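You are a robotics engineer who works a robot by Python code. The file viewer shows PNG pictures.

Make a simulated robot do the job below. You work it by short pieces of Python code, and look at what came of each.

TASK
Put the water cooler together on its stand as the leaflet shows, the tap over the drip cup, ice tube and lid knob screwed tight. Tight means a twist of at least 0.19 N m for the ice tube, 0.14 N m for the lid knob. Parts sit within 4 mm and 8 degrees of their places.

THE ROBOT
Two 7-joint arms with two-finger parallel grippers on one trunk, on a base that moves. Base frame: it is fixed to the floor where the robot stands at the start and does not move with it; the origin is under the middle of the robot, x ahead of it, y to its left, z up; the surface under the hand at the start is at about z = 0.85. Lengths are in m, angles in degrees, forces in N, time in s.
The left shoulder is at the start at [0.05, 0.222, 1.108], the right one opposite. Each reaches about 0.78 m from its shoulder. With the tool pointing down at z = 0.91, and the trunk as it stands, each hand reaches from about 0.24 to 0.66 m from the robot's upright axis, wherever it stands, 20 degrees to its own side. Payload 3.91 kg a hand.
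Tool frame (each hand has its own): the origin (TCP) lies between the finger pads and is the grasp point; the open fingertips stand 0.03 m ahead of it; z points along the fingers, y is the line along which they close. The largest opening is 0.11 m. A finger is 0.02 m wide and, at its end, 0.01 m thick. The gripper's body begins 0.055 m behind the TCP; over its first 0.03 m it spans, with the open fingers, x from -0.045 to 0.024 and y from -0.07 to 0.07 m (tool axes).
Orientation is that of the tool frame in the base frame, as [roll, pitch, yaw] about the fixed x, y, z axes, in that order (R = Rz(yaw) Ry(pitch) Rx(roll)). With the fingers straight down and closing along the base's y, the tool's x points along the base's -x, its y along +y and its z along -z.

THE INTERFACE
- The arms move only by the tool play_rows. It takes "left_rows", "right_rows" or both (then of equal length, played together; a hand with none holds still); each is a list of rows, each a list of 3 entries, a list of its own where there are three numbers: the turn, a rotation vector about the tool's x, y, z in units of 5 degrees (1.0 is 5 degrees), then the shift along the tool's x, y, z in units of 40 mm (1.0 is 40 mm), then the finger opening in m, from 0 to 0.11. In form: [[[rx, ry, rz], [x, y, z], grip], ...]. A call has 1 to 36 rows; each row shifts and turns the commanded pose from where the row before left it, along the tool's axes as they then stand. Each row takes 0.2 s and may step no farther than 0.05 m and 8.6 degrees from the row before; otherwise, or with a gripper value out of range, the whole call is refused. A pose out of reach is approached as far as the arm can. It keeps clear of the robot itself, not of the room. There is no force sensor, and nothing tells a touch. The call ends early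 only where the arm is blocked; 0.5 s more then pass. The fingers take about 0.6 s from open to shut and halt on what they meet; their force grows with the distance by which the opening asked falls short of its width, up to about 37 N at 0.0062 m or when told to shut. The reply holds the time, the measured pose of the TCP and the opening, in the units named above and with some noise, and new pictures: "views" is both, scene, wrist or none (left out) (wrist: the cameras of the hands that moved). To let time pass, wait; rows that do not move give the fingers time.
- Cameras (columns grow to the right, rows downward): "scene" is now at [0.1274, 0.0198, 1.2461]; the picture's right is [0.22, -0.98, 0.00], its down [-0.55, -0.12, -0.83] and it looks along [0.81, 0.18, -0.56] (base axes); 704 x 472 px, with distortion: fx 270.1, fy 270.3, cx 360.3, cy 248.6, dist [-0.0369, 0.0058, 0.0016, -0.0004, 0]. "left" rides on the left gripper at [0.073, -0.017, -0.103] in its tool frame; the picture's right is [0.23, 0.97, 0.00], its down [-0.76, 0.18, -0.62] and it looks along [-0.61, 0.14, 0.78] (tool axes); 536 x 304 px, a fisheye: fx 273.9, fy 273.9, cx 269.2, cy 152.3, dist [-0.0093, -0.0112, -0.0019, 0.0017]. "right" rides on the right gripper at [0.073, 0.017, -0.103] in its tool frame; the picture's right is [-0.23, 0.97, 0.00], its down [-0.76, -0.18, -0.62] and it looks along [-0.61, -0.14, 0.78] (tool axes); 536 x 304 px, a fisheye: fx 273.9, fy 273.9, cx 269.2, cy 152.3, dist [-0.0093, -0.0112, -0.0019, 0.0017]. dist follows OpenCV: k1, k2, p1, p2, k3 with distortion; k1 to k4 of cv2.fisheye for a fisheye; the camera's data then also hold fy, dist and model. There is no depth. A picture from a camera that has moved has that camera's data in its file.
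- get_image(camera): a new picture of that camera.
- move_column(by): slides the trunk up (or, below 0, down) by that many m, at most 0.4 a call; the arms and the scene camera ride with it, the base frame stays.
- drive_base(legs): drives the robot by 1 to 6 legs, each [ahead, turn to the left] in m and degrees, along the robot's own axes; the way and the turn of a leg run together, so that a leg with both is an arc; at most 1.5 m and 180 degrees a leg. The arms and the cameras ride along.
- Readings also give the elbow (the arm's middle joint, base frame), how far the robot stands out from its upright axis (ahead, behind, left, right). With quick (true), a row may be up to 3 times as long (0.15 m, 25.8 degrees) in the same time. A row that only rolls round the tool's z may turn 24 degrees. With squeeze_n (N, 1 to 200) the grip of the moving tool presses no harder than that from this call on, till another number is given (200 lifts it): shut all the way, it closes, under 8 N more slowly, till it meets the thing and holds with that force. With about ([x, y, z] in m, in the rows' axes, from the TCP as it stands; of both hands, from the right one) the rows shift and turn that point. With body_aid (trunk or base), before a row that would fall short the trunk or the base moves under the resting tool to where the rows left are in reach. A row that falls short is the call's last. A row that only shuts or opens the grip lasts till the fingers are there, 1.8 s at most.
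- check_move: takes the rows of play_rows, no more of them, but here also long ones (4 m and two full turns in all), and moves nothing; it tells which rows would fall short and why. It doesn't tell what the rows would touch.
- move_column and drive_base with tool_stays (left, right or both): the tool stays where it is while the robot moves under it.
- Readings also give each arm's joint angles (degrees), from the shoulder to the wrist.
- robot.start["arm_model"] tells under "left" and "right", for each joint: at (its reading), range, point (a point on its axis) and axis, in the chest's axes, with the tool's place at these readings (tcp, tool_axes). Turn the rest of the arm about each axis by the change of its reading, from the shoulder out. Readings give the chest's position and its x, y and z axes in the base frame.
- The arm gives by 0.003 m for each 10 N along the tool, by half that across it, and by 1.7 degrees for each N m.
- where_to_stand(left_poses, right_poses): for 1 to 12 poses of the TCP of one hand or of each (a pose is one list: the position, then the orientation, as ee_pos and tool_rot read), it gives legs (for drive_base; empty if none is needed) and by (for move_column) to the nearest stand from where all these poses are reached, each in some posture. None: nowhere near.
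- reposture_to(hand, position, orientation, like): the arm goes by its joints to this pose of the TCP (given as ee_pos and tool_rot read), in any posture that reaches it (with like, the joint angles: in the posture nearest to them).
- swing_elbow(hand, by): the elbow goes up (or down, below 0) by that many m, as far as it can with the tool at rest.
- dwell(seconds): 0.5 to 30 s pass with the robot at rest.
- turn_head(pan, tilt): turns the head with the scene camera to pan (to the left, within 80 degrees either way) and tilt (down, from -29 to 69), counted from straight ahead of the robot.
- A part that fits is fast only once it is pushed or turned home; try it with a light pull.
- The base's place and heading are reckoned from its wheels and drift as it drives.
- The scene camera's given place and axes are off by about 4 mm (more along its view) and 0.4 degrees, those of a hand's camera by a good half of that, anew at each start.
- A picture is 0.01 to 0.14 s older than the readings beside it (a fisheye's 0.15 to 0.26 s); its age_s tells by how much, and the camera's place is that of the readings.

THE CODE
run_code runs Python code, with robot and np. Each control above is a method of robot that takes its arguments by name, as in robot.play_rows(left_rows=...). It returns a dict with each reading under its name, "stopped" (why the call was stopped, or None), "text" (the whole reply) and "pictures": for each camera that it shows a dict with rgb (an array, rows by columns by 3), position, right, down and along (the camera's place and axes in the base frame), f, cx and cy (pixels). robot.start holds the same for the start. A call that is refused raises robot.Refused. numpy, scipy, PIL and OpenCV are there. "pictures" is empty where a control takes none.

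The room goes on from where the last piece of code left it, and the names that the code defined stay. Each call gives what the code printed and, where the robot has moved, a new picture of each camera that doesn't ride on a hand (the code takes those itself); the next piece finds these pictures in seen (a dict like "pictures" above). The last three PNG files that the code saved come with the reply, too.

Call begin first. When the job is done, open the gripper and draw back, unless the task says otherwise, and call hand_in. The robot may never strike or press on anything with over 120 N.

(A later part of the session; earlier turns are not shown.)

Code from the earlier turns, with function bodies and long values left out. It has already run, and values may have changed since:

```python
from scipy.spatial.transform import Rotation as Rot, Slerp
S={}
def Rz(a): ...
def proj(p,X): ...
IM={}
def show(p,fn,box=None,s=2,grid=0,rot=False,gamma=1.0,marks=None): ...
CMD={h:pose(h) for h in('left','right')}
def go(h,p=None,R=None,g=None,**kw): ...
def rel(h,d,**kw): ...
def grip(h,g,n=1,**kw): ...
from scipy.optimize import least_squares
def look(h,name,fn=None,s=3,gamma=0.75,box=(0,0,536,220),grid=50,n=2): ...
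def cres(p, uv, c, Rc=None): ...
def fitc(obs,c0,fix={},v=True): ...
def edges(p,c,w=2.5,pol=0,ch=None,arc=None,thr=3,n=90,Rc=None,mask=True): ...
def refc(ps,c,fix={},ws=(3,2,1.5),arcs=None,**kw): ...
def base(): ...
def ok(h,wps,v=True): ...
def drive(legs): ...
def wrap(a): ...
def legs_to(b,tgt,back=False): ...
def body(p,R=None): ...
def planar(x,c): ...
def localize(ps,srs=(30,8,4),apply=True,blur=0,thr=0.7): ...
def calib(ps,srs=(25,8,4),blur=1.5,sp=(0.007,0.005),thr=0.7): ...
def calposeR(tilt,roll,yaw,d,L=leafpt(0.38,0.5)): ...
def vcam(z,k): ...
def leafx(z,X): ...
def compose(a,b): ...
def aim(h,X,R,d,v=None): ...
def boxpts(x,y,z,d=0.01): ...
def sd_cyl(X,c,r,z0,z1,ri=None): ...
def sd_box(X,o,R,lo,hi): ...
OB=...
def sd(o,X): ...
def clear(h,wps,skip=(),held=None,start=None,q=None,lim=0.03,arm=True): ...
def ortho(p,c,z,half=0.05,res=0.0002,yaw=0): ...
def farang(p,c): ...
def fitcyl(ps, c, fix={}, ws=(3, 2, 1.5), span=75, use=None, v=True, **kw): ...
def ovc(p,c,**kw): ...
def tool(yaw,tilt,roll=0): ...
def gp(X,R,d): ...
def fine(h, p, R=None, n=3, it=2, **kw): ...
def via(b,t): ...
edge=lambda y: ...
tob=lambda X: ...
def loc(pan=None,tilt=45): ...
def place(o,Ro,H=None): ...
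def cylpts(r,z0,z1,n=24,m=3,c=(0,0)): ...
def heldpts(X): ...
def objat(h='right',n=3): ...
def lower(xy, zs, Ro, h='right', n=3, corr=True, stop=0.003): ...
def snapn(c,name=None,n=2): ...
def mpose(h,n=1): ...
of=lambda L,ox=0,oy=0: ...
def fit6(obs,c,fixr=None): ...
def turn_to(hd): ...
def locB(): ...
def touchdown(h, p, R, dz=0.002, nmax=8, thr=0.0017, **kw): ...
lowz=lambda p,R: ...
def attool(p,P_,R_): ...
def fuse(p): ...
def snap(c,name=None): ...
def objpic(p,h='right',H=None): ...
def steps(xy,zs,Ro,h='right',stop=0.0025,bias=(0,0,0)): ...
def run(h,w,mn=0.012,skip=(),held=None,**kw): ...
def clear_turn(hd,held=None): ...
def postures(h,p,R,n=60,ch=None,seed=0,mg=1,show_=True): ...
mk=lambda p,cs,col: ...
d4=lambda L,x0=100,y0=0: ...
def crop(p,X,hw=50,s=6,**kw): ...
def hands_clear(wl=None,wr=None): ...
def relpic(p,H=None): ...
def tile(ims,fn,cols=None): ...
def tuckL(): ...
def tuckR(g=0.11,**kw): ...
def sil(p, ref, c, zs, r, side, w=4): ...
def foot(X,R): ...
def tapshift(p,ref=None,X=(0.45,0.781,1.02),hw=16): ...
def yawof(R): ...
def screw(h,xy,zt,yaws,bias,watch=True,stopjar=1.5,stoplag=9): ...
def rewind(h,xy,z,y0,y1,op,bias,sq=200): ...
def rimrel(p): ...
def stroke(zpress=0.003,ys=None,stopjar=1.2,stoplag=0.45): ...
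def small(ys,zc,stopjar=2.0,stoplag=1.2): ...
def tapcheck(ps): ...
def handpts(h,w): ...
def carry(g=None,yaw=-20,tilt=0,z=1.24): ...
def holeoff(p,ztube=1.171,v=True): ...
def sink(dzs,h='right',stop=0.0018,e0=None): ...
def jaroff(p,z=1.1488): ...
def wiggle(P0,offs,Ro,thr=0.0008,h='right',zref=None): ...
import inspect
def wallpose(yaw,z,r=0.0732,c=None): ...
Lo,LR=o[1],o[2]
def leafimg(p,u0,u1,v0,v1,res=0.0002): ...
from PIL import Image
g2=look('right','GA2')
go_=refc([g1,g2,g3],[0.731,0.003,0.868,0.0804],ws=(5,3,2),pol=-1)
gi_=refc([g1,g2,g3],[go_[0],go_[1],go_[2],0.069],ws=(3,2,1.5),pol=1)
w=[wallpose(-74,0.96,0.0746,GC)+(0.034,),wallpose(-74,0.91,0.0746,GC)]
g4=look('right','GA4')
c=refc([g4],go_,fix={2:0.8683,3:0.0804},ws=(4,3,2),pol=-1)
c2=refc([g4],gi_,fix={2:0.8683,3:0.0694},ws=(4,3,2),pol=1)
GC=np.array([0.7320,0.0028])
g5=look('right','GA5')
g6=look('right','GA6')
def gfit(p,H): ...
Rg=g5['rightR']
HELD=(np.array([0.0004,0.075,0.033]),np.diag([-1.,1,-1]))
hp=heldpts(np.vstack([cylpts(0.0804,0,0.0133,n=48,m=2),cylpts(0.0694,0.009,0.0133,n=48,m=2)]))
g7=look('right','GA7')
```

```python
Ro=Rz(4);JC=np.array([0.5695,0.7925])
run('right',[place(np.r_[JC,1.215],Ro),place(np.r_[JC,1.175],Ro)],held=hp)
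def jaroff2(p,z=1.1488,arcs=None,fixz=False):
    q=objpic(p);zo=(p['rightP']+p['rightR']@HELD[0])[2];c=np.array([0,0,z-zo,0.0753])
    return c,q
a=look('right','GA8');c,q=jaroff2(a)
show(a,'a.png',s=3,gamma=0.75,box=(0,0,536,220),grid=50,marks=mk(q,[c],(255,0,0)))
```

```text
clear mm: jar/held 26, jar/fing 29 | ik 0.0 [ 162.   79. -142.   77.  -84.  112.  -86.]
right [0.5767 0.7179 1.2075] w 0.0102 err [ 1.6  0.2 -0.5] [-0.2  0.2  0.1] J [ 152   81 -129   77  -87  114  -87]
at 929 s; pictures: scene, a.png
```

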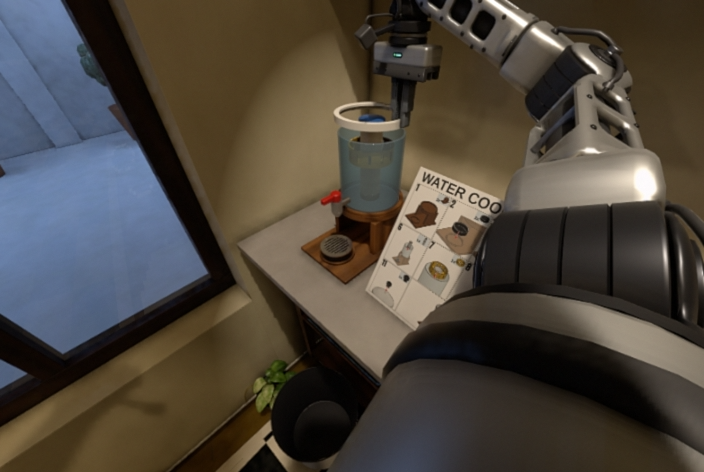

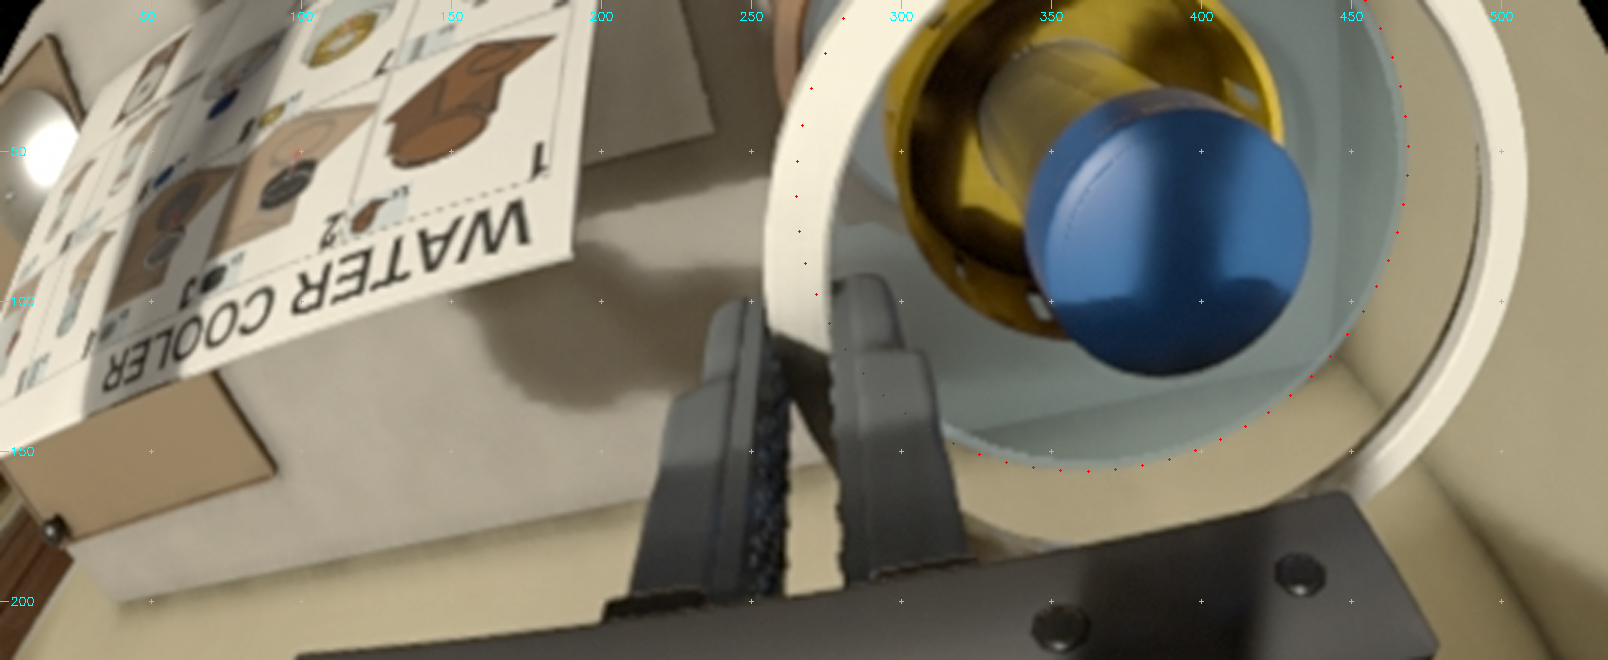

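```python
def jaroff2(p,z=1.1488,arc=(-25,125),fixz=True):
    q=objpic(p);zo=(p['rightP']+p['rightR']@HELD[0])[2];c=np.array([0,0,z-zo,0.0753])
    for w in(4,2.5,1.5):
        E=edges(q,c,w,arc=arc,n=80,mask=False,ch=[1,0,-1],pol=1);c=fitc([(q,E)],c,fix={3:0.0753,2:z-zo} if fixz else {3:0.0753},v=False)
    return c,q,E
for fz in(True,False): print(np.round(jaroff2(a,fixz=fz)[0]*1000,1))
go('right',*place(np.r_[JC,1.157],Ro),step=0.01)
a=look('right','GA9')
for fz in(False,True): c,q,E=jaroff2(a,fixz=fz);print(np.round(c*1000,1),len(E))
print(a['rightP']+a['rightR']@HELD[0])
show(a,'a.png',s=5,gamma=0.75,box=(230,0,536,200),grid=50,marks=mk(q,[c],(255,0,0))+[(E,(0,255,0))])
```

```text
[ -0.5  -0.2 -25.6  75.3]
[  0.7   0.9 -27.   75.3]
right [0.5766 0.7176 1.1902] w 0.0102 err [ 1.4 -0.1  0.2] [-0.2  0.2  0.1] J [ 151   83 -130   79  -88  112  -86]
[ 1.6  0.2 -8.7 75.3] 80
[ 0.9 -0.4 -7.9 75.3] 80
[0.5703 0.7923 1.1567]
at 931 s; pictures: scene, a.png
```

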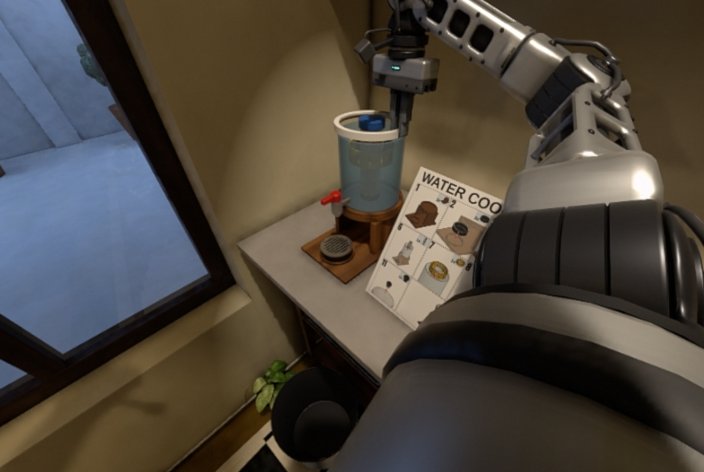

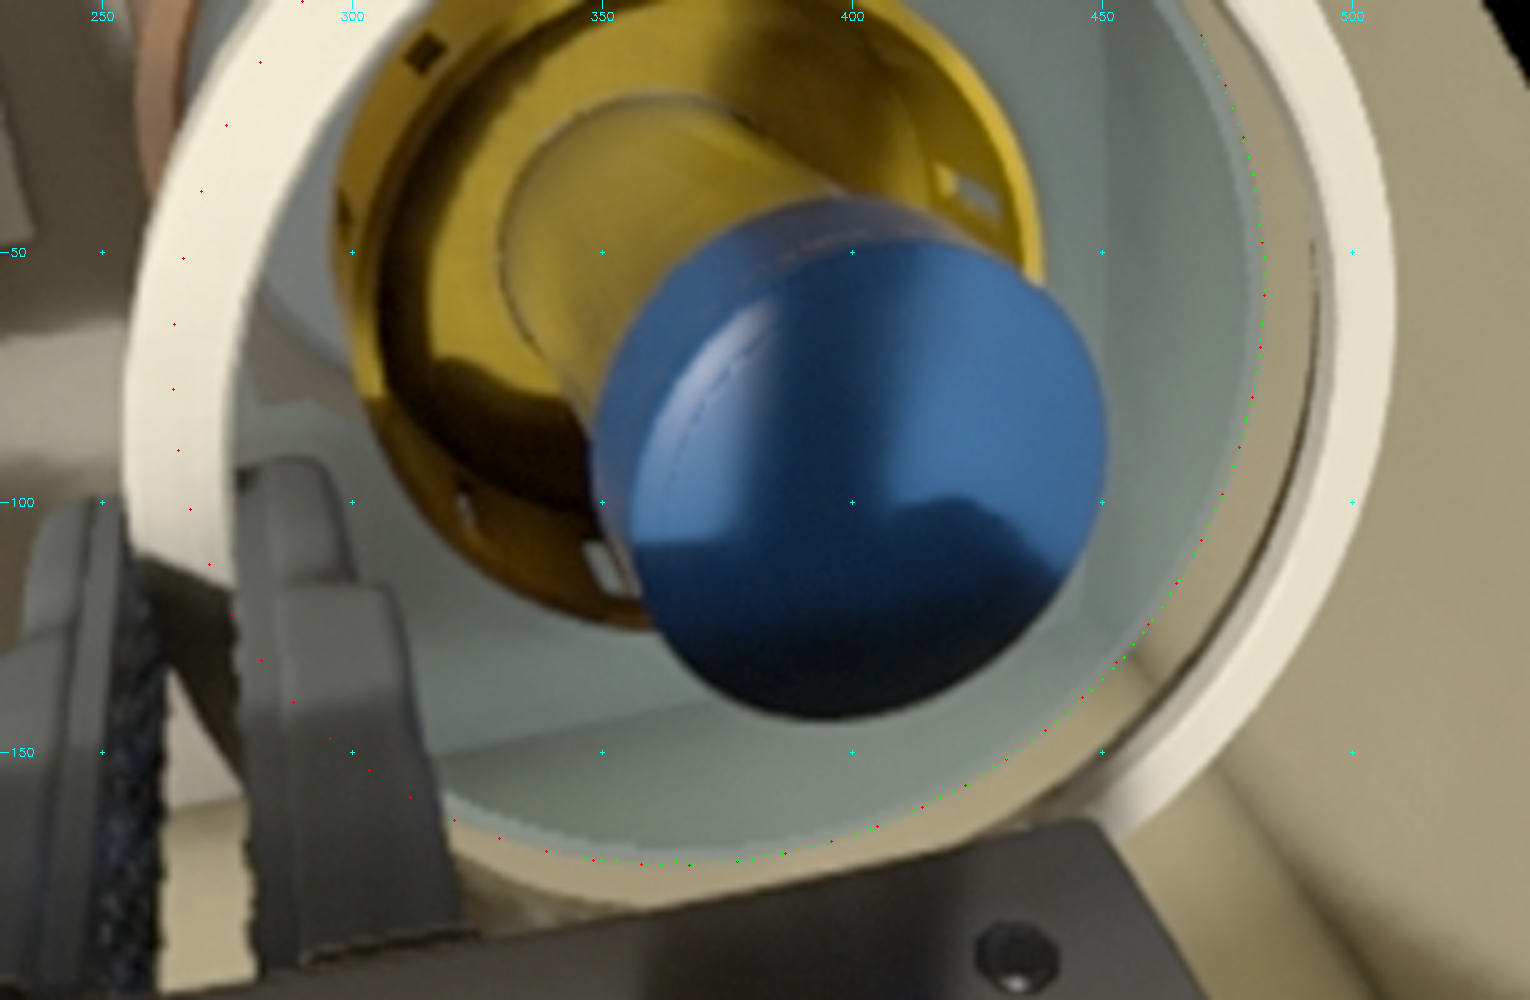

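```python
rel('right',Ro@np.array([0.0008,-0.0003,-0.004]),quiet=True)
e0=np.array([0.001,0,0.0])
for k in range(8):
    p=sink([0.002],stop=0.02,e0=e0);e=p['rightP'][2]-CMD['right'][0][2]
    c,q,E=jaroff2(p,fixz=False);print('   rim',np.round(c*1000,1),len(E))
    if e>0.0015: break
x,q=gfit(p,HELD)
show(p,'a.png',s=5,gamma=0.75,box=(230,0,536,200),grid=50)
```

```text
obj z 1.1497 err [-0.7  0.4 -1.1] [-0.2  0.2  0.1] w 0.0102
   rim [ 1.1  0.9 -3.1 75.3] 79
obj z 1.1492 err [ 0.5 -0.2  0.4] [-0.2  0.2  0.1] w 0.0102
   rim [ 0.8  0.8 -0.8 75.3] 67
obj z 1.1468 err [ 0.3  0.7 -0.1] [-0.1  0.2  0.1] w 0.0102
   rim [ 3.3  3.1 -0.3 75.3] 60
obj z 1.1451 err [0.  1.  0.2] [-0.1  0.2  0.1] w 0.0102
   rim [ 4.8  4.5 -0.4 75.3] 57
obj z 1.1422 err [ 0.5 -0.2 -0.7] [-0.1  0.2  0.1] w 0.0102
   rim [ 5.7  4.7 -0.2 75.3] 54
obj z 1.1416 err [-0.8  0.   0.7] [-0.   0.1  0.1] w 0.0102
   rim [ 6.4  5.7 -1.2 75.3] 54
obj z 1.1413 err [-0.4 -0.1  2.3] [ 0.1 -0.1  0.1] w 0.0102
   rim [ 6.6  5.9 -1.3 75.3] 55
gasket [-0.2  0.1 12.3] tilt [ 1.94 -0.18] med 0.22 134
at 942 s; pictures: scene, a.png
```

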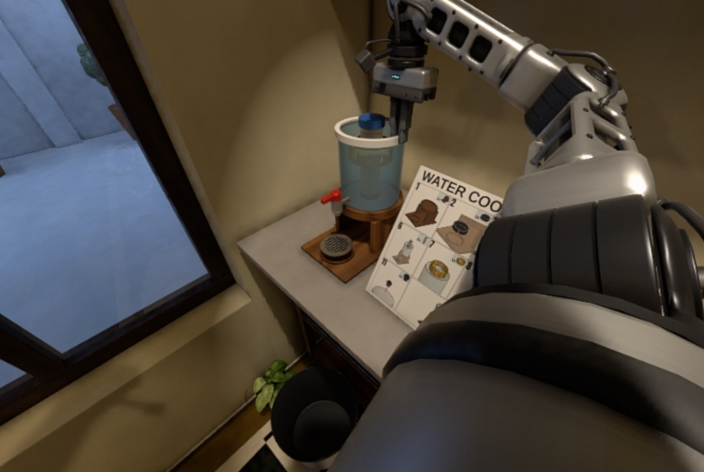

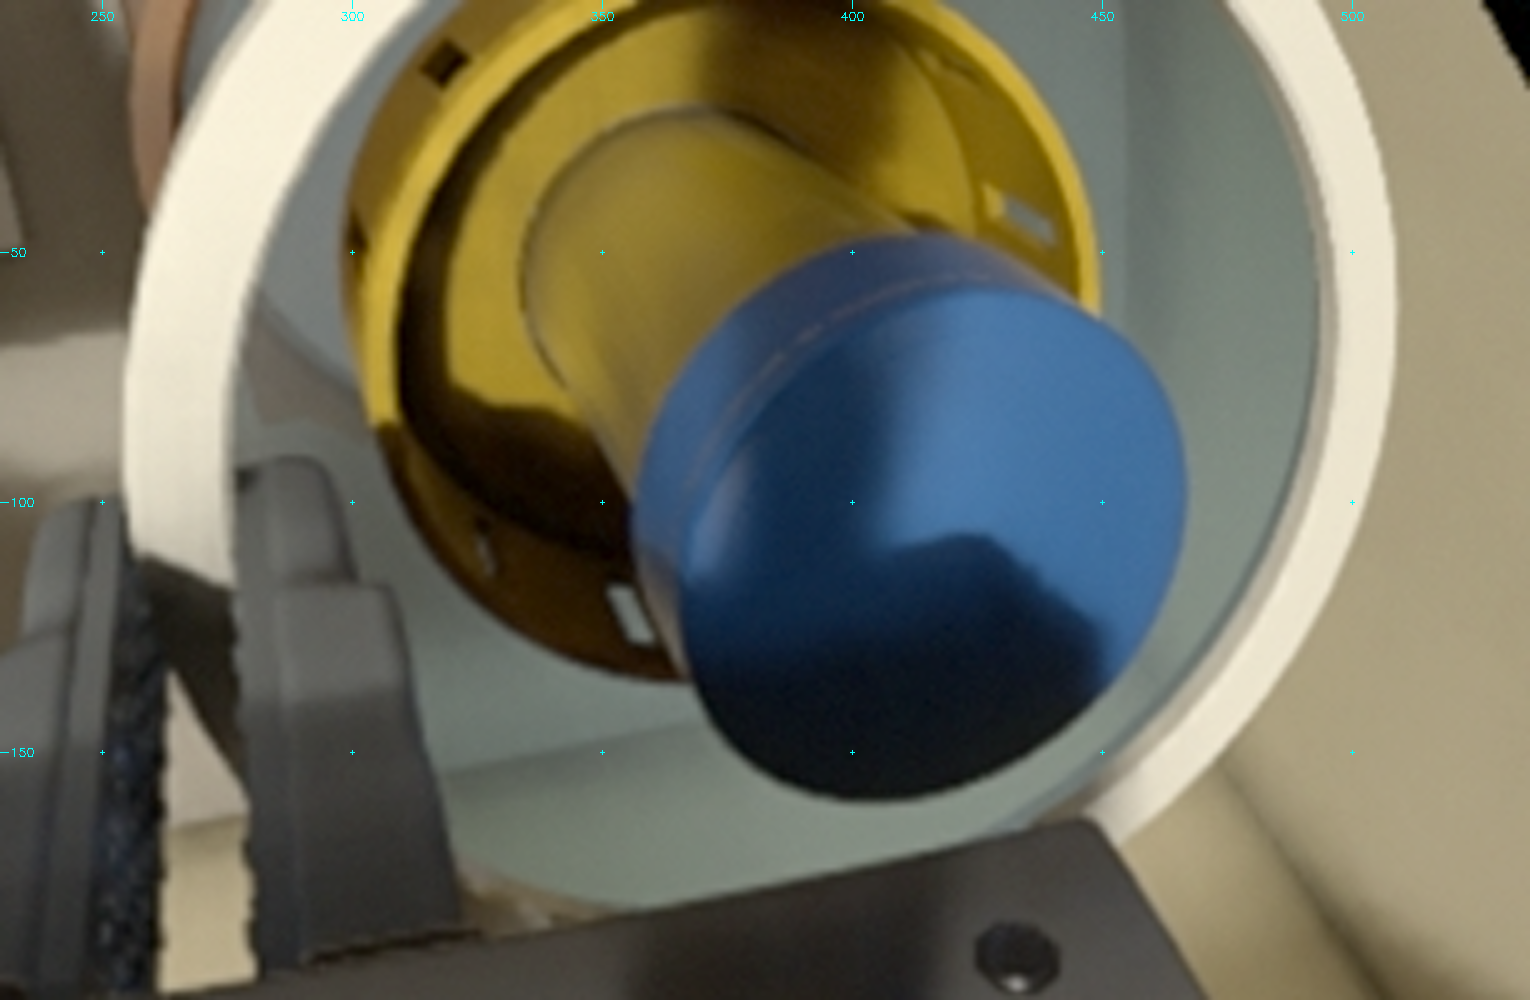

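```python
def st(tag=''):
    p=snapn('right',None,1);print(tag,'cmd',CMD['right'][0][2].round(4),'obj z',(p['rightP']+p['rightR']@HELD[0])[2].round(4),'lag',np.round((p['rightP']-CMD['right'][0])*1000,1),np.round(Rot.from_matrix(p['rightR']@CMD['right'][1].T).as_rotvec(degrees=True),1),'w',S['right_gripper_width']);return p
def capin(p,c0):
    q=objpic(p);return refc([q],c0,fix={3:0.0283},ws=(5,3,2),arcs=[(-60,130)],ch=[1,0,-1],pol=1)
c0=capin(p,[0,0,1.177-1.1413,0.0283])
for dz in [-0.0015,-0.0015,0.003,0.002,0.001,0.001,0.001]:
    rel('right',[0,0,dz],quiet=True);p=st();c0=capin(p,c0)
show(p,'a.png',s=5,gamma=0.75,box=(230,0,536,200),grid=50)
```

```text
circle [-0.0027 -0.0027  0.038   0.0283] med px 0.02 n 39
 cmd 1.1705 obj z 1.1414 lag [ 0.5 -0.2  3.7] [ 0.2 -0.1  0.1] w 0.0102
circle [-0.0024 -0.0022  0.0375  0.0283] med px 0.03 n 39
 cmd 1.169 obj z 1.1414 lag [ 0.4 -0.1  5.2] [ 0.2 -0.2  0.1] w 0.0102
circle [-0.0024 -0.0024  0.0376  0.0283] med px 0.02 n 39
 cmd 1.172 obj z 1.1413 lag [ 0.4 -0.1  2.3] [ 0.  -0.1  0.1] w 0.0102
circle [-0.0025 -0.0025  0.0379  0.0283] med px 0.02 n 39
 cmd 1.174 obj z 1.1411 lag [0.7 0.2 0.2] [-0.1  0.   0.1] w 0.0102
circle [-0.0027 -0.0028  0.0382  0.0283] med px 0.02 n 39
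 cmd 1.175 obj z 1.142 lag [ 0.7 -0.4  0.1] [-0.1  0.2  0.1] w 0.0102
circle [-0.0027 -0.0026  0.0373  0.0283] med px 0.04 n 39
 cmd 1.176 obj z 1.1424 lag [ 0.5 -0.4 -0.4] [-0.1  0.2  0.1] w 0.0102
circle [-0.0018 -0.0017  0.0352  0.0283] med px 0.04 n 39
 cmd 1.177 obj z 1.1431 lag [ 0.8 -0.7 -0.7] [-0.1  0.2  0.1] w 0.0102
circle [-0.0009 -0.0003  0.0327  0.0283] med px 0.07 n 40
at 949 s; pictures: scene, a.png
```

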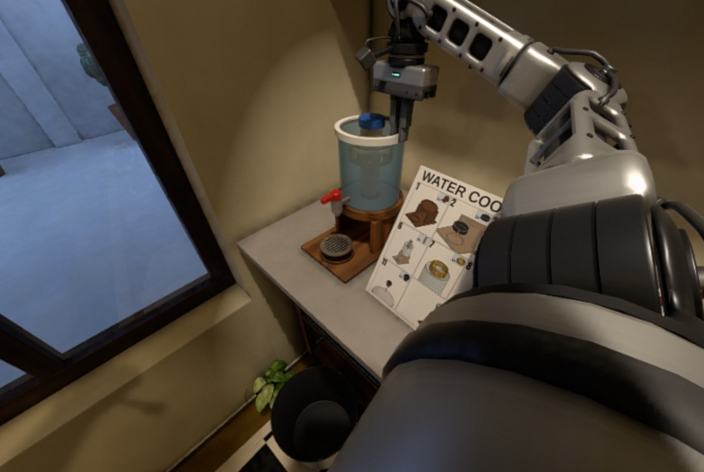

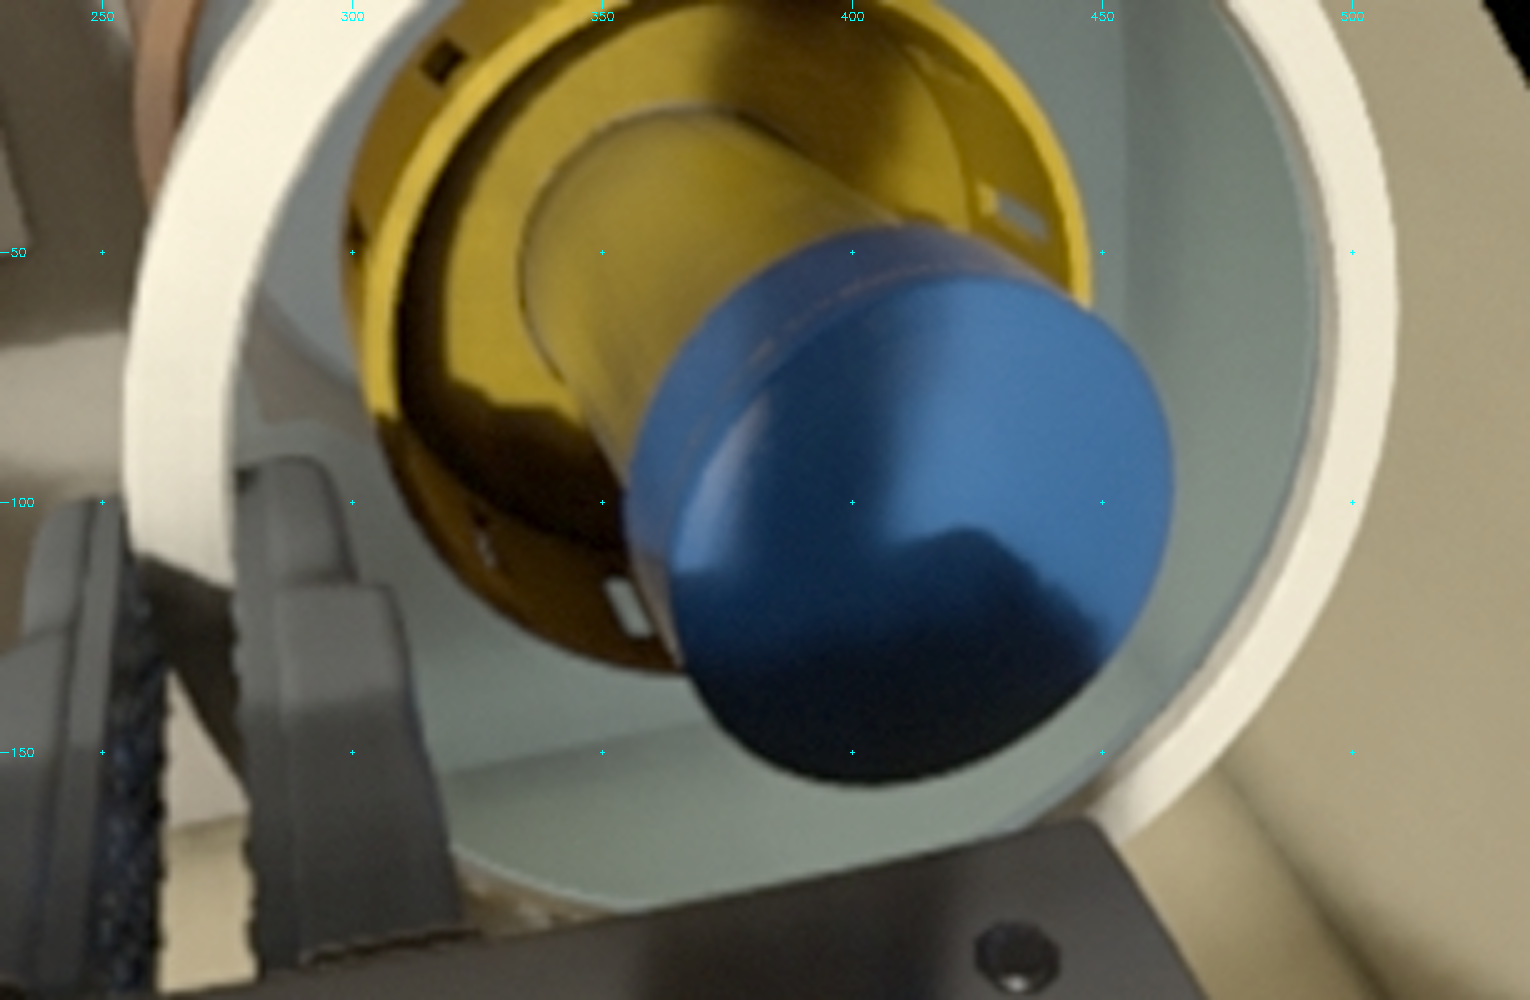

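```python
rel('right',[0,0,-0.004],quiet=True);p=st()
def best(u,v):
    X=Lo+u*LR[:,0]+v*LR[:,1];out=[]
    for k,q in IM.items():
        try:
            uv=proj(q,X);h,w=q['rgb'].shape[:2];d=X-q['position'];dn=np.linalg.norm(d)
            if 30<uv[0]<w-30 and 25<uv[1]<(h-110 if h==304 else h-20) and d@q['along']>0: out.append((dn/max(0.05,abs(d@LR[:,2])/dn)**0.5,k))
        except Exception as e: pass
    return sorted(out)[:5]
cells={8:(0.15,0.13),9:(0.23,0.13),10:(0.31,0.13),11:(-0.012,0.21),5:(0.31,0.04)}
ims=[]
for k,(u,v) in cells.items():
    b=best(u+0.04,v+0.04);print(k,b)
    ims.append(Image.fromarray(leafimg(IM[b[0][1]],u-0.005,u+0.09,v-0.005,v+0.095,0.00016)))
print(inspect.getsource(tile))
tile(ims,'a.png',3)
```

```text
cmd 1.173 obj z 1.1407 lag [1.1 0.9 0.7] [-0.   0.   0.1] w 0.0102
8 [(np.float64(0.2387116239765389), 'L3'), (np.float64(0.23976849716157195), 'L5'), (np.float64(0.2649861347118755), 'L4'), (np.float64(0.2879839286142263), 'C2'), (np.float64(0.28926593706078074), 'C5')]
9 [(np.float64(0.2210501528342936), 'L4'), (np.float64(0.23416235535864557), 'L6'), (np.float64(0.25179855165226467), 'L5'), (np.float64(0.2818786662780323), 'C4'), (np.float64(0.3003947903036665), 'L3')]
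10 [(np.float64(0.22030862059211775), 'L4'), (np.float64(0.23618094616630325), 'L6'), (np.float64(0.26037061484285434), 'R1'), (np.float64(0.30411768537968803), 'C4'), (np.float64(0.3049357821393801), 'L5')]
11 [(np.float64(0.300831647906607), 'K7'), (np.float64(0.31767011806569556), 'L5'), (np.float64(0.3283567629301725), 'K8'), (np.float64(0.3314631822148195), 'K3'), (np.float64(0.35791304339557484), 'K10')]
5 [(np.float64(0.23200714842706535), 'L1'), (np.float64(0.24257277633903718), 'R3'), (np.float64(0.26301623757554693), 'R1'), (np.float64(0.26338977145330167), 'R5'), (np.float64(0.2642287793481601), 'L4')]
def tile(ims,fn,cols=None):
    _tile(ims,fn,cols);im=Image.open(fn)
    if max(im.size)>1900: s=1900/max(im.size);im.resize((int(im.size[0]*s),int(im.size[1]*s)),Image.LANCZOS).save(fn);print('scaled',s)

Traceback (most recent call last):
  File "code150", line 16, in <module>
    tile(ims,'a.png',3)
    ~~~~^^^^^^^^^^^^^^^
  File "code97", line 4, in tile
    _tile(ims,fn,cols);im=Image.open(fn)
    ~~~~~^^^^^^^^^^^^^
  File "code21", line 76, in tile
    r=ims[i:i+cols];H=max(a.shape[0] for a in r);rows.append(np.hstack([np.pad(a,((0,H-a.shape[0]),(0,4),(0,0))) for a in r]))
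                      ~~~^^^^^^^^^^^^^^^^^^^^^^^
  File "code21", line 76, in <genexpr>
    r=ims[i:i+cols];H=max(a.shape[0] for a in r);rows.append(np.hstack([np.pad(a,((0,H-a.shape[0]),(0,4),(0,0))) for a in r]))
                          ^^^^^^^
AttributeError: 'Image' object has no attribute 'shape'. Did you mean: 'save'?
at 950 s; pictures: scene
```

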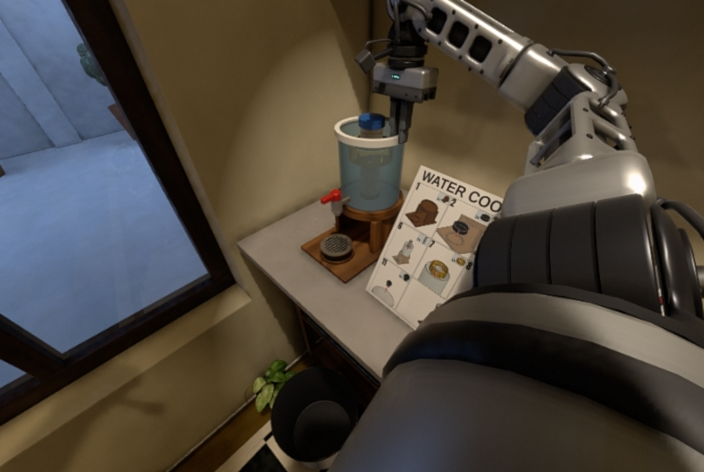

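```python
ims=[leafimg(IM[n],u-0.005,u+0.09,v-0.005,v+0.095,0.00016) for n,(u,v) in [('L5',cells[8]),('L6',cells[9]),('L6',cells[10]),('L5',cells[11]),('L1',cells[5]),('L4',cells[9])]]
tile(ims,'a.png',3)
```

```text
at 950 s; pictures: a.png
```

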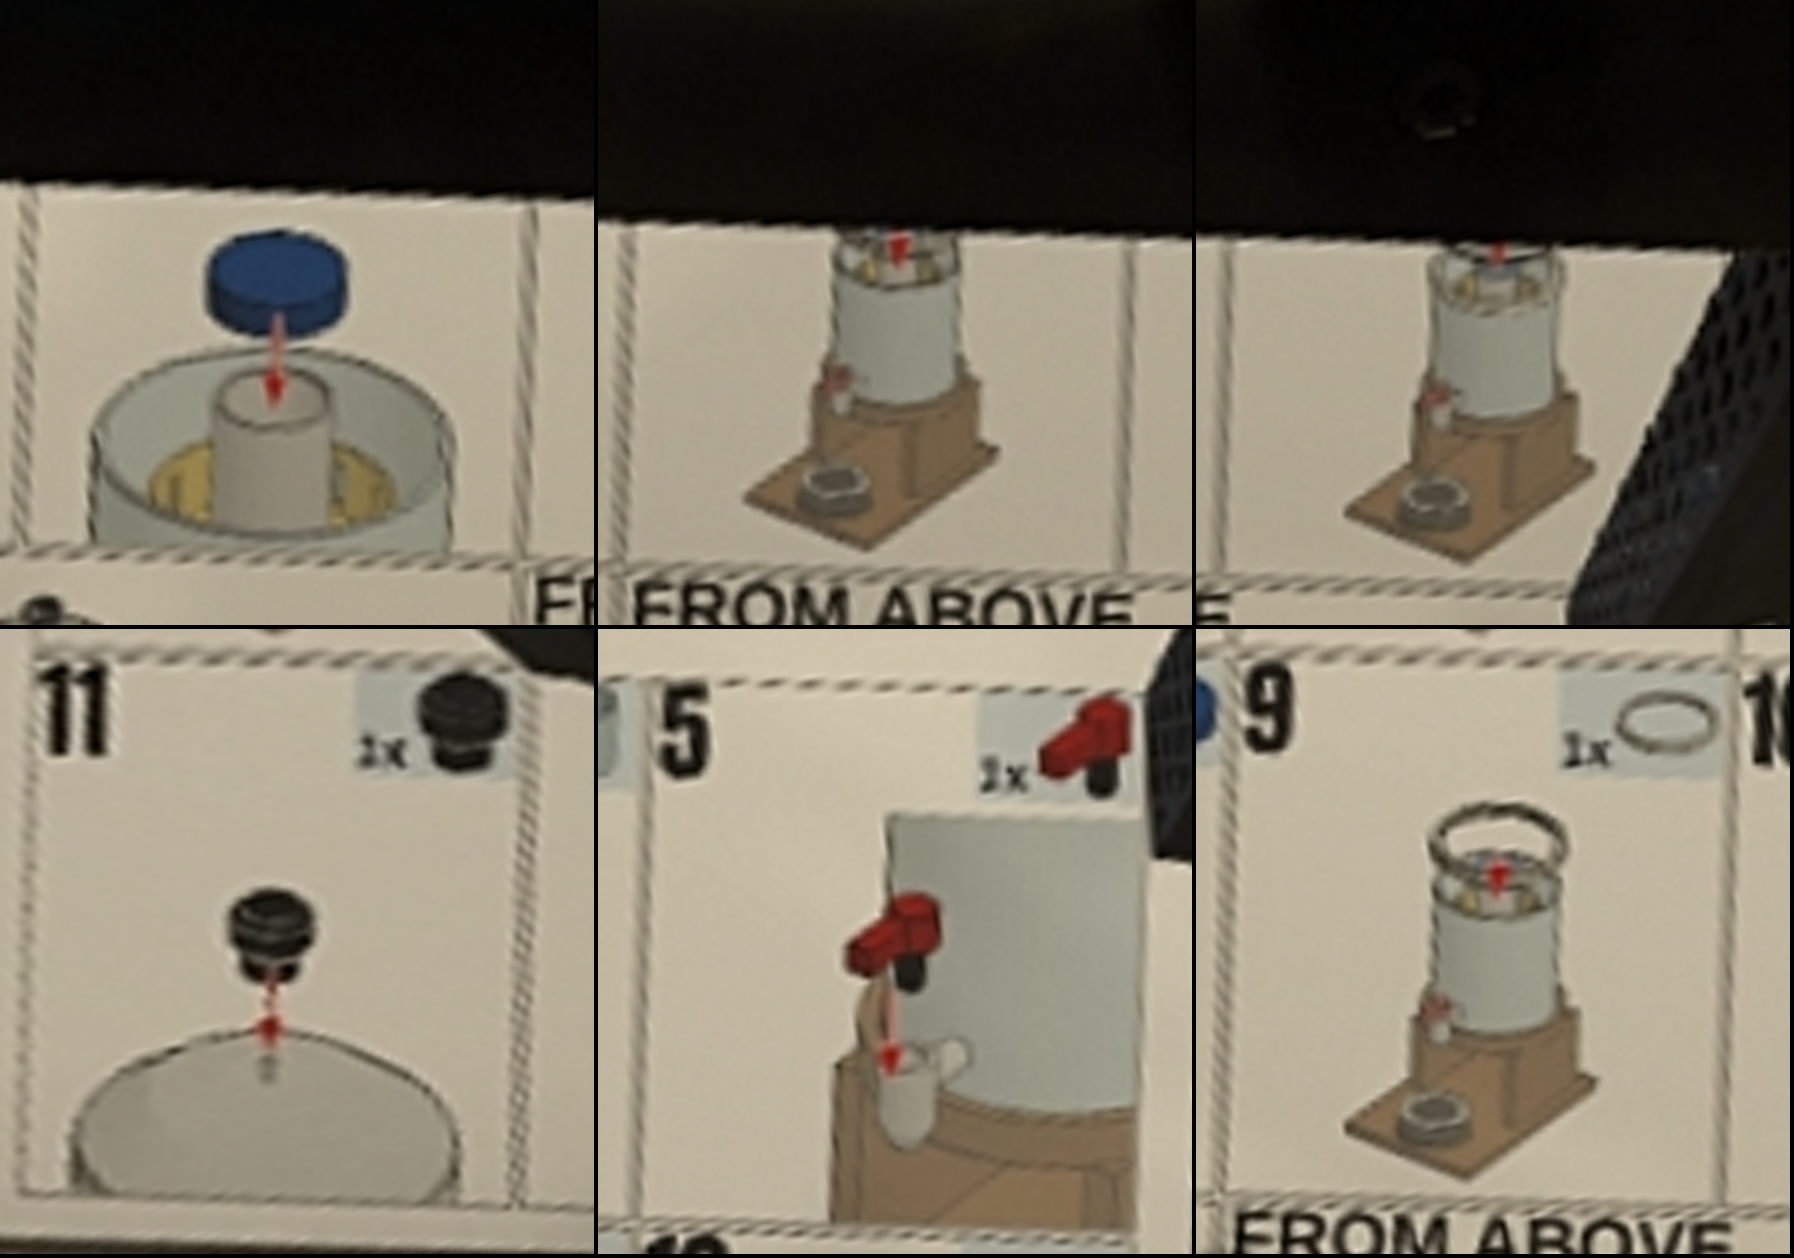

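```python
for dz in [-0.003,-0.003,-0.002,0.006,0.003,0.001,0.001,0.001]:
    rel('right',[0,0,dz],quiet=True,step=0.004);p=st();c0=capin(p,c0)
x,q=gfit(p,HELD)
```

```text
cmd 1.17 obj z 1.1413 lag [ 0.3 -0.2  4.1] [0.2 0.  0.1] w 0.0102
circle [-0.0023 -0.0025  0.0377  0.0283] med px 0.04 n 39
 cmd 1.167 obj z 1.1409 lag [ 1.5 -0.1  6.4] [ 0.4 -0.   0.1] w 0.0102
circle [-0.002  -0.0023  0.0372  0.0283] med px 0.03 n 39
 cmd 1.165 obj z 1.141 lag [ 1.2 -0.2  8.4] [ 0.5 -0.1  0.1] w 0.0102
circle [-0.0021 -0.0025  0.0373  0.0283] med px 0.03 n 39
 cmd 1.171 obj z 1.1409 lag [0.3 0.2 2.7] [0.1 0.1 0.1] w 0.0102
circle [-0.0021 -0.0026  0.0378  0.0283] med px 0.02 n 39
 cmd 1.174 obj z 1.1401 lag [ 0.2  0.3 -0.9] [-0.   0.2  0.1] w 0.0102
circle [-0.0017 -0.0022  0.0375  0.0283] med px 0.03 n 39
 cmd 1.175 obj z 1.1426 lag [ 1.  -0.6  0.7] [-0.1  0.2  0.1] w 0.0102
circle [-0.0028 -0.0019  0.037   0.0283] med px 0.02 n 40
 cmd 1.176 obj z 1.1426 lag [-0.8 -0.1 -0.4] [-0.1  0.2  0. ] w 0.0102
circle [-0.0014 -0.0016  0.035   0.0283] med px 0.06 n 39
 cmd 1.177 obj z 1.1439 lag [ 0.  -0.1  0.1] [-0.2  0.2  0.1] w 0.0101
circle [-0.0014 -0.0015  0.0344  0.0283] med px 0.05 n 39
gasket [-0.3  0.2 12.1] tilt [ 2.44 -0.5 ] med 0.19 134
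at 957 s; pictures: scene
```

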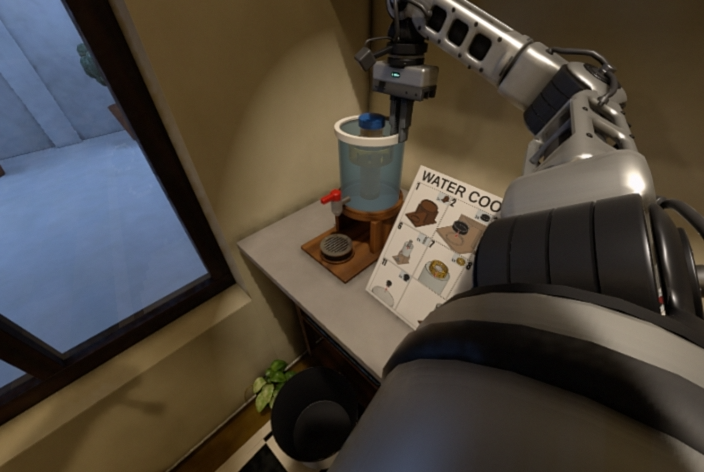

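```python
rel('right',[0,0,-0.0035],quiet=True);st()
grip('right',0.028,squeeze_n=200)
rel('right',[0,0,0.07],step=0.02)
OB['gasket']=('c',JC,0.0805,1.140,1.1545,0.069)
a1=look('right','GA10')
run('right',[([0.50,0.72,1.25],tool(15,10),0.09),([0.43,0.73,1.23],tool(25,35)),aim('right',[0.569,0.791,1.14],tool(40,60),0.28)])
a2=look('right','GA11')
gt=refc([a1,a2],[0.5705,0.7925,1.1543,0.0804],ws=(4,3,2),pol=-1,fix={3:0.0804},arcs=[(-30,130),(-50,130)])
tile([crop(a2,[0.569,0.791,1.14],120,6,marks=mk(a2,[gt,gt-[0,0,0.0133,0]],(255,0,0)))],'a.png',1)
```

```text
cmd 1.1735 obj z 1.1407 lag [ 0.7 -0.7  0.3] [-0.1  0.   0.2] w 0.0102
grip right 0.028
right [0.5761 0.7184 1.2429] w 0.028 err [ 0.2  0.9 -0.6] [0.1 0.2 0.2] J [ 158   76 -134   72  -84  116  -88]
clear mm:  | ik 0.0 [ 156.   76. -144.  136. -129.  112.  -74.]
right [0.4508 0.6989 1.2042] w 0.0898 err [-0.9 -0.8  0.9] [-0.1  0.   0.3] J [ 146   79 -132  136 -132  115  -77]
circle [0.57   0.7925 1.1565 0.0804] med px 0.09 n 108
at 964 s; pictures: scene, a.png
```

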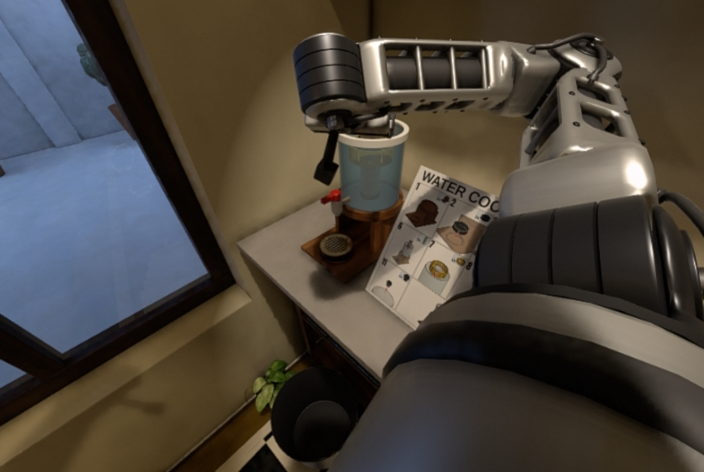

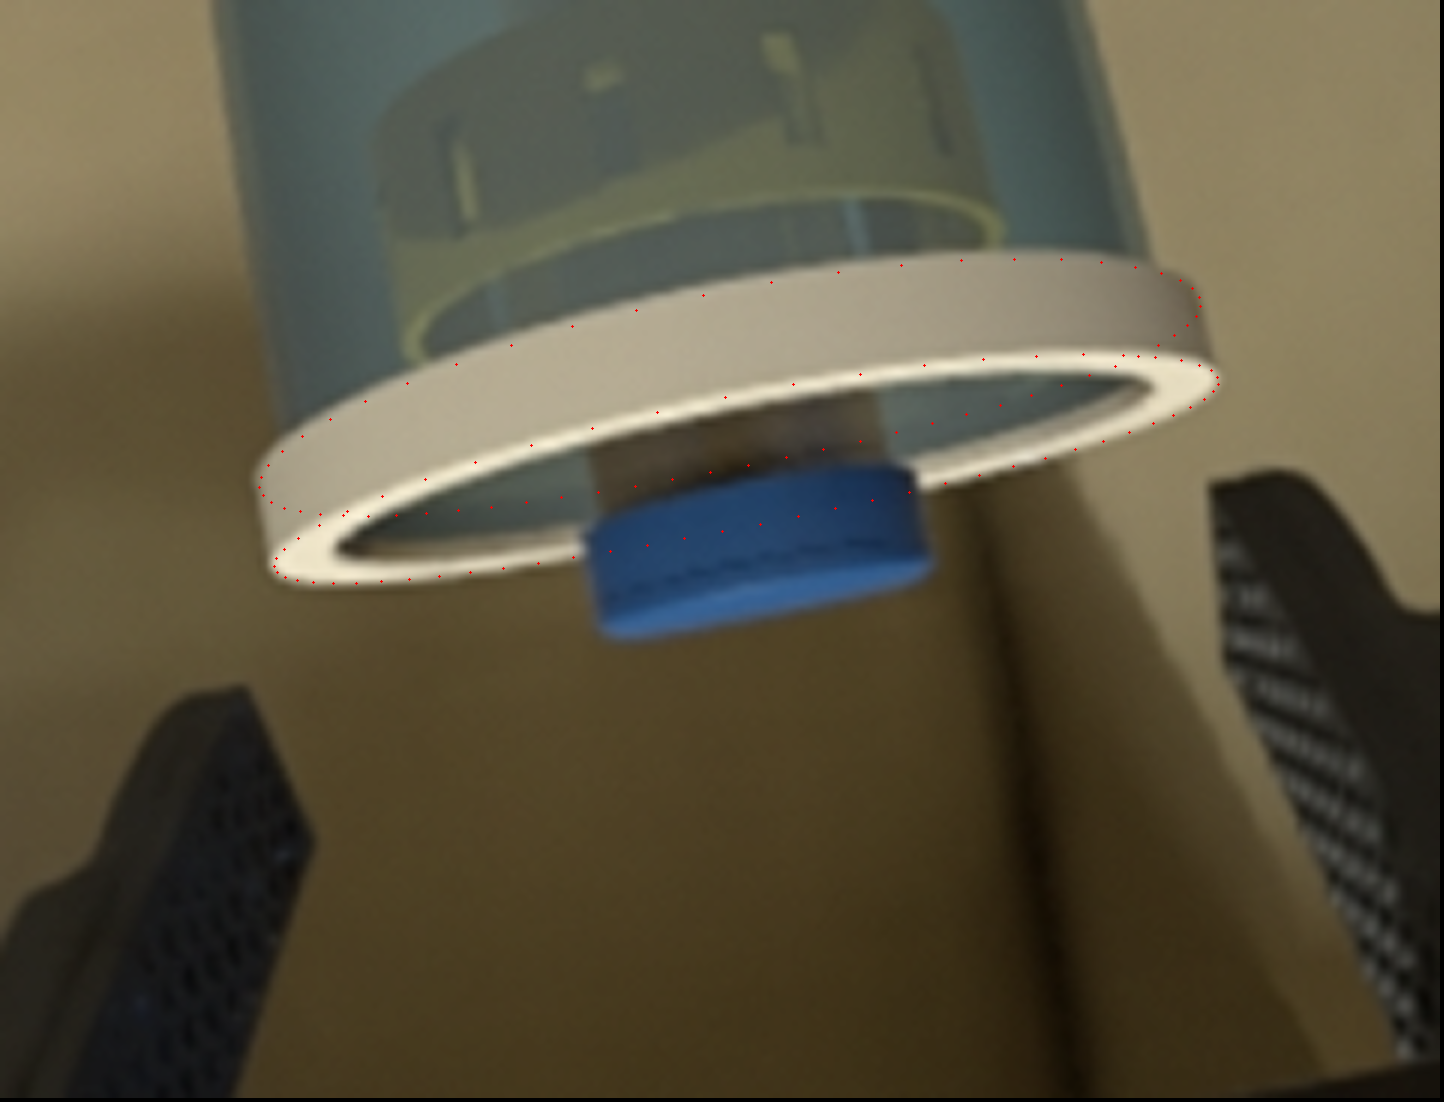

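```python
fb=refc([g2],[0.7315,0.0028,0.8635,0.0694],fix={0:0.7315,1:0.0028,3:0.0694},ws=(2,1.5),arcs=[(-60,40)],pol=1)
ft=refc([g2],[0.7315,0.0028,0.8683,0.0694],fix={0:0.7315,1:0.0028,3:0.0694},ws=(1.2,1.0),arcs=[(-60,40)],pol=1)
print(fit6([(a1,edges(a1,gt,2,pol=-1,arc=(-30,130))),(a2,edges(a2,gt,2,pol=-1,arc=(-50,130))),(a2,edges(a2,gt,2,pol=-1,arc=(150,290)))],gt,fixr=0.0804))
# old rim from the same kind of view
s1=IM['capside'];r1=refc([s1],[0.5695,0.7922,1.15,0.0753],fix={3:0.0753},ws=(3,2),arcs=[(-50,130)],ch=[1,0,-1],pol=1)
run('right',[([0.43,0.73,1.23],tool(25,35))])
tuckR();assert clear_turn(20)>0.03
turn_to(19);p=loc(pan=8);print(base())
```

```text
circle [0.7315 0.0028 0.8633 0.0694] med px 0.08 n 90
circle [0.7315 0.0028 0.8676 0.0694] med px 0.13 n 90
6dof [0.5699 0.7924 1.1564 0.0841] tilt [ 0.16 -0.23] med 0.09
[ 0.5699  0.7924  1.1564  0.0841  0.0028 -0.004 ]
circle [0.5738 0.7944 1.15   0.0753] med px 0.08 n 62
clear mm:  | ik 0.0 [ 142.   65. -122.  109.  -99.  113.  -71.]
right [0.4313 0.7303 1.2303] w 0.0898 err [1.3 0.3 0.3] [-0.1  0.3 -0. ] J [ 142   65 -122  109  -99  113  -71]
clear mm:  | ik 0.0 [ 140.   51. -104.  126.  -75.   94.  -90.]
right [0.222  0.643  1.2394] w 0.1099 err [-0.8 -1.1 -0.6] [-0.1 -0.1  0.2] J [ 140   51 -104  126  -76   94  -90]
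turn clear: leaflet/rightfing 95, shelf/rightarm 105, leaflet/rightarm 161, leaflet/rightbody 179
drive None  [ 0.1146  0.2442 18.2958]
loc dx,dy mm [-1.1447  0.5658] deg 1.679 n 266 med 0.08
base [ 0.1134  0.2448 19.9748]
[ 0.1134  0.2448 19.9748]
at 974 s; pictures: scene
```

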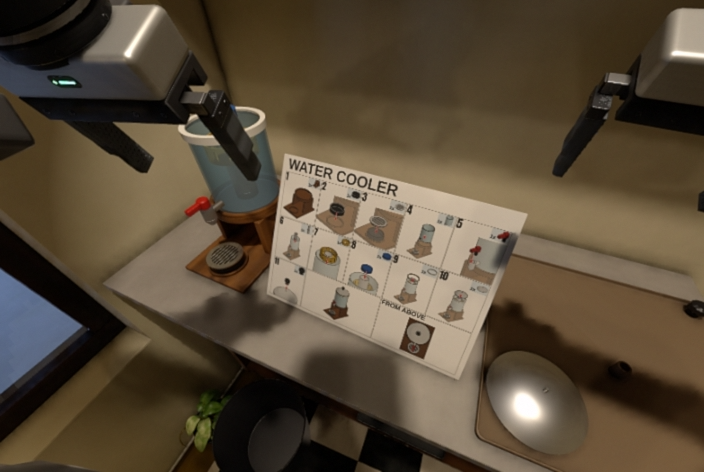

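```python
LD=np.array([0.4753,0.1061,0.885])
run('right',[([0.47,0.06,1.15],tool(-20,0))])
w=[aim('right',LD,tool(-20,0),0.24)];print(w[0][0]);run('right',w);l1=look('right','LD1')
for yaw,t,d in [(-20,30,0.2),(-20,45,0.2),(20,45,0.2),(45,50,0.2),(60,55,0.2),(-60,30,0.2)]:
    w=[aim('right',LD,tool(yaw,t),d)];print(yaw,t,w[0][0]);clear('right',w);print(ok('right',w))
show(l1,'a.png',s=4,gamma=0.75,box=(100,0,436,220),grid=50)
```

```text
clear mm:  | ik 0.0 [ 136.   81. -111.  136.  -68.  102.  -85.]
right [0.4702 0.0594 1.1501] w 0.1099 err [ 0.2 -0.6  0.1] [0.3 0.1 0.2] J [ 134   82 -109  136  -68  103  -85]
[0.4702 0.1103 1.0077]
clear mm:  | ik 0.0 [ 112.   70. -123.  139.  -94.   77.  -73.]
right [0.4705 0.1099 1.0074] w 0.1099 err [ 0.3 -0.4 -0.3] [-0.1  0.1  0.3] J [ 114   70 -124  139  -94   76  -74]
-20 30 [0.4406 0.1177 0.9622]
clear mm:  | ik 0.0301 [  81.   46. -116.  143. -134.  103.  -36.]
right hand would fall short: row 1 (row 1: joint 4 at its end (1 is at the shoulder); short by 0.041 m and 22.0 degrees; the last pose is in reach with the trunk moved by -0.3 m; with body_aid the robot looks for a place from which the rows are in reach)
False
-20 45 [0.423  0.1241 0.9501]
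clear mm: lid/fing 22 | ik 0.0284 [  85.   20. -138.  143. -136.  114.   -3.]
right hand would fall short: row 1 (row 1: joint 4 at its end (1 is at the shoulder); short by 0.063 m and 38.0 degrees; the last pose is in reach with the trunk moved by -0.35 m; with body_aid the robot looks for a place from which the rows are in reach)
False
20 45 [0.4237 0.0863 0.9501]
clear mm: lid/fing 22 | ik 0.0721 [  96.  120. -146.  143. -163.   23. -129.]
right hand would fall short: row 1 (row 1: joint 4 at its end (1 is at the shoulder); short by 0.068 m and 52.0 degrees; the last pose is in reach with the trunk moved by -0.4 m; with body_aid the robot looks for a place from which the rows are in reach)
False
45 50 [0.4331 0.0625 0.945 ]
clear mm: lid/fing 18 | ik 0.0484 [  92.  124. -146.  143. -163.   13. -151.]
right hand would fall short: row 1 (row 1: joint 4 at its end (1 is at the shoulder); short by 0.077 m and 70.0 degrees; the last pose is in reach with the trunk moved by -0.35 m; with body_aid the robot looks for a place from which the rows are in reach)
False
60 55 [0.4433 0.0487 0.9395]
clear mm: lid/fing 14 | ik 0.0356 [  66.  111. -125.  134. -143.  -10. -171.]
right hand would fall short: row 1, 2 (row 1: joint 4 at its end (1 is at the shoulder); short by 0.037 m and 35.0 degrees; another posture of the arm reaches the last pose; with body_aid the robot looks for a place from which the rows are in reach)
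False
-60 30 [0.4562 0.1372 0.9622]
clear mm: leaflet/body 25, leaflet/fing 26 | ik 0.0 [  97.   36. -124.  135. -107.   95.    1.]
True
at 977 s; pictures: scene, a.png
```

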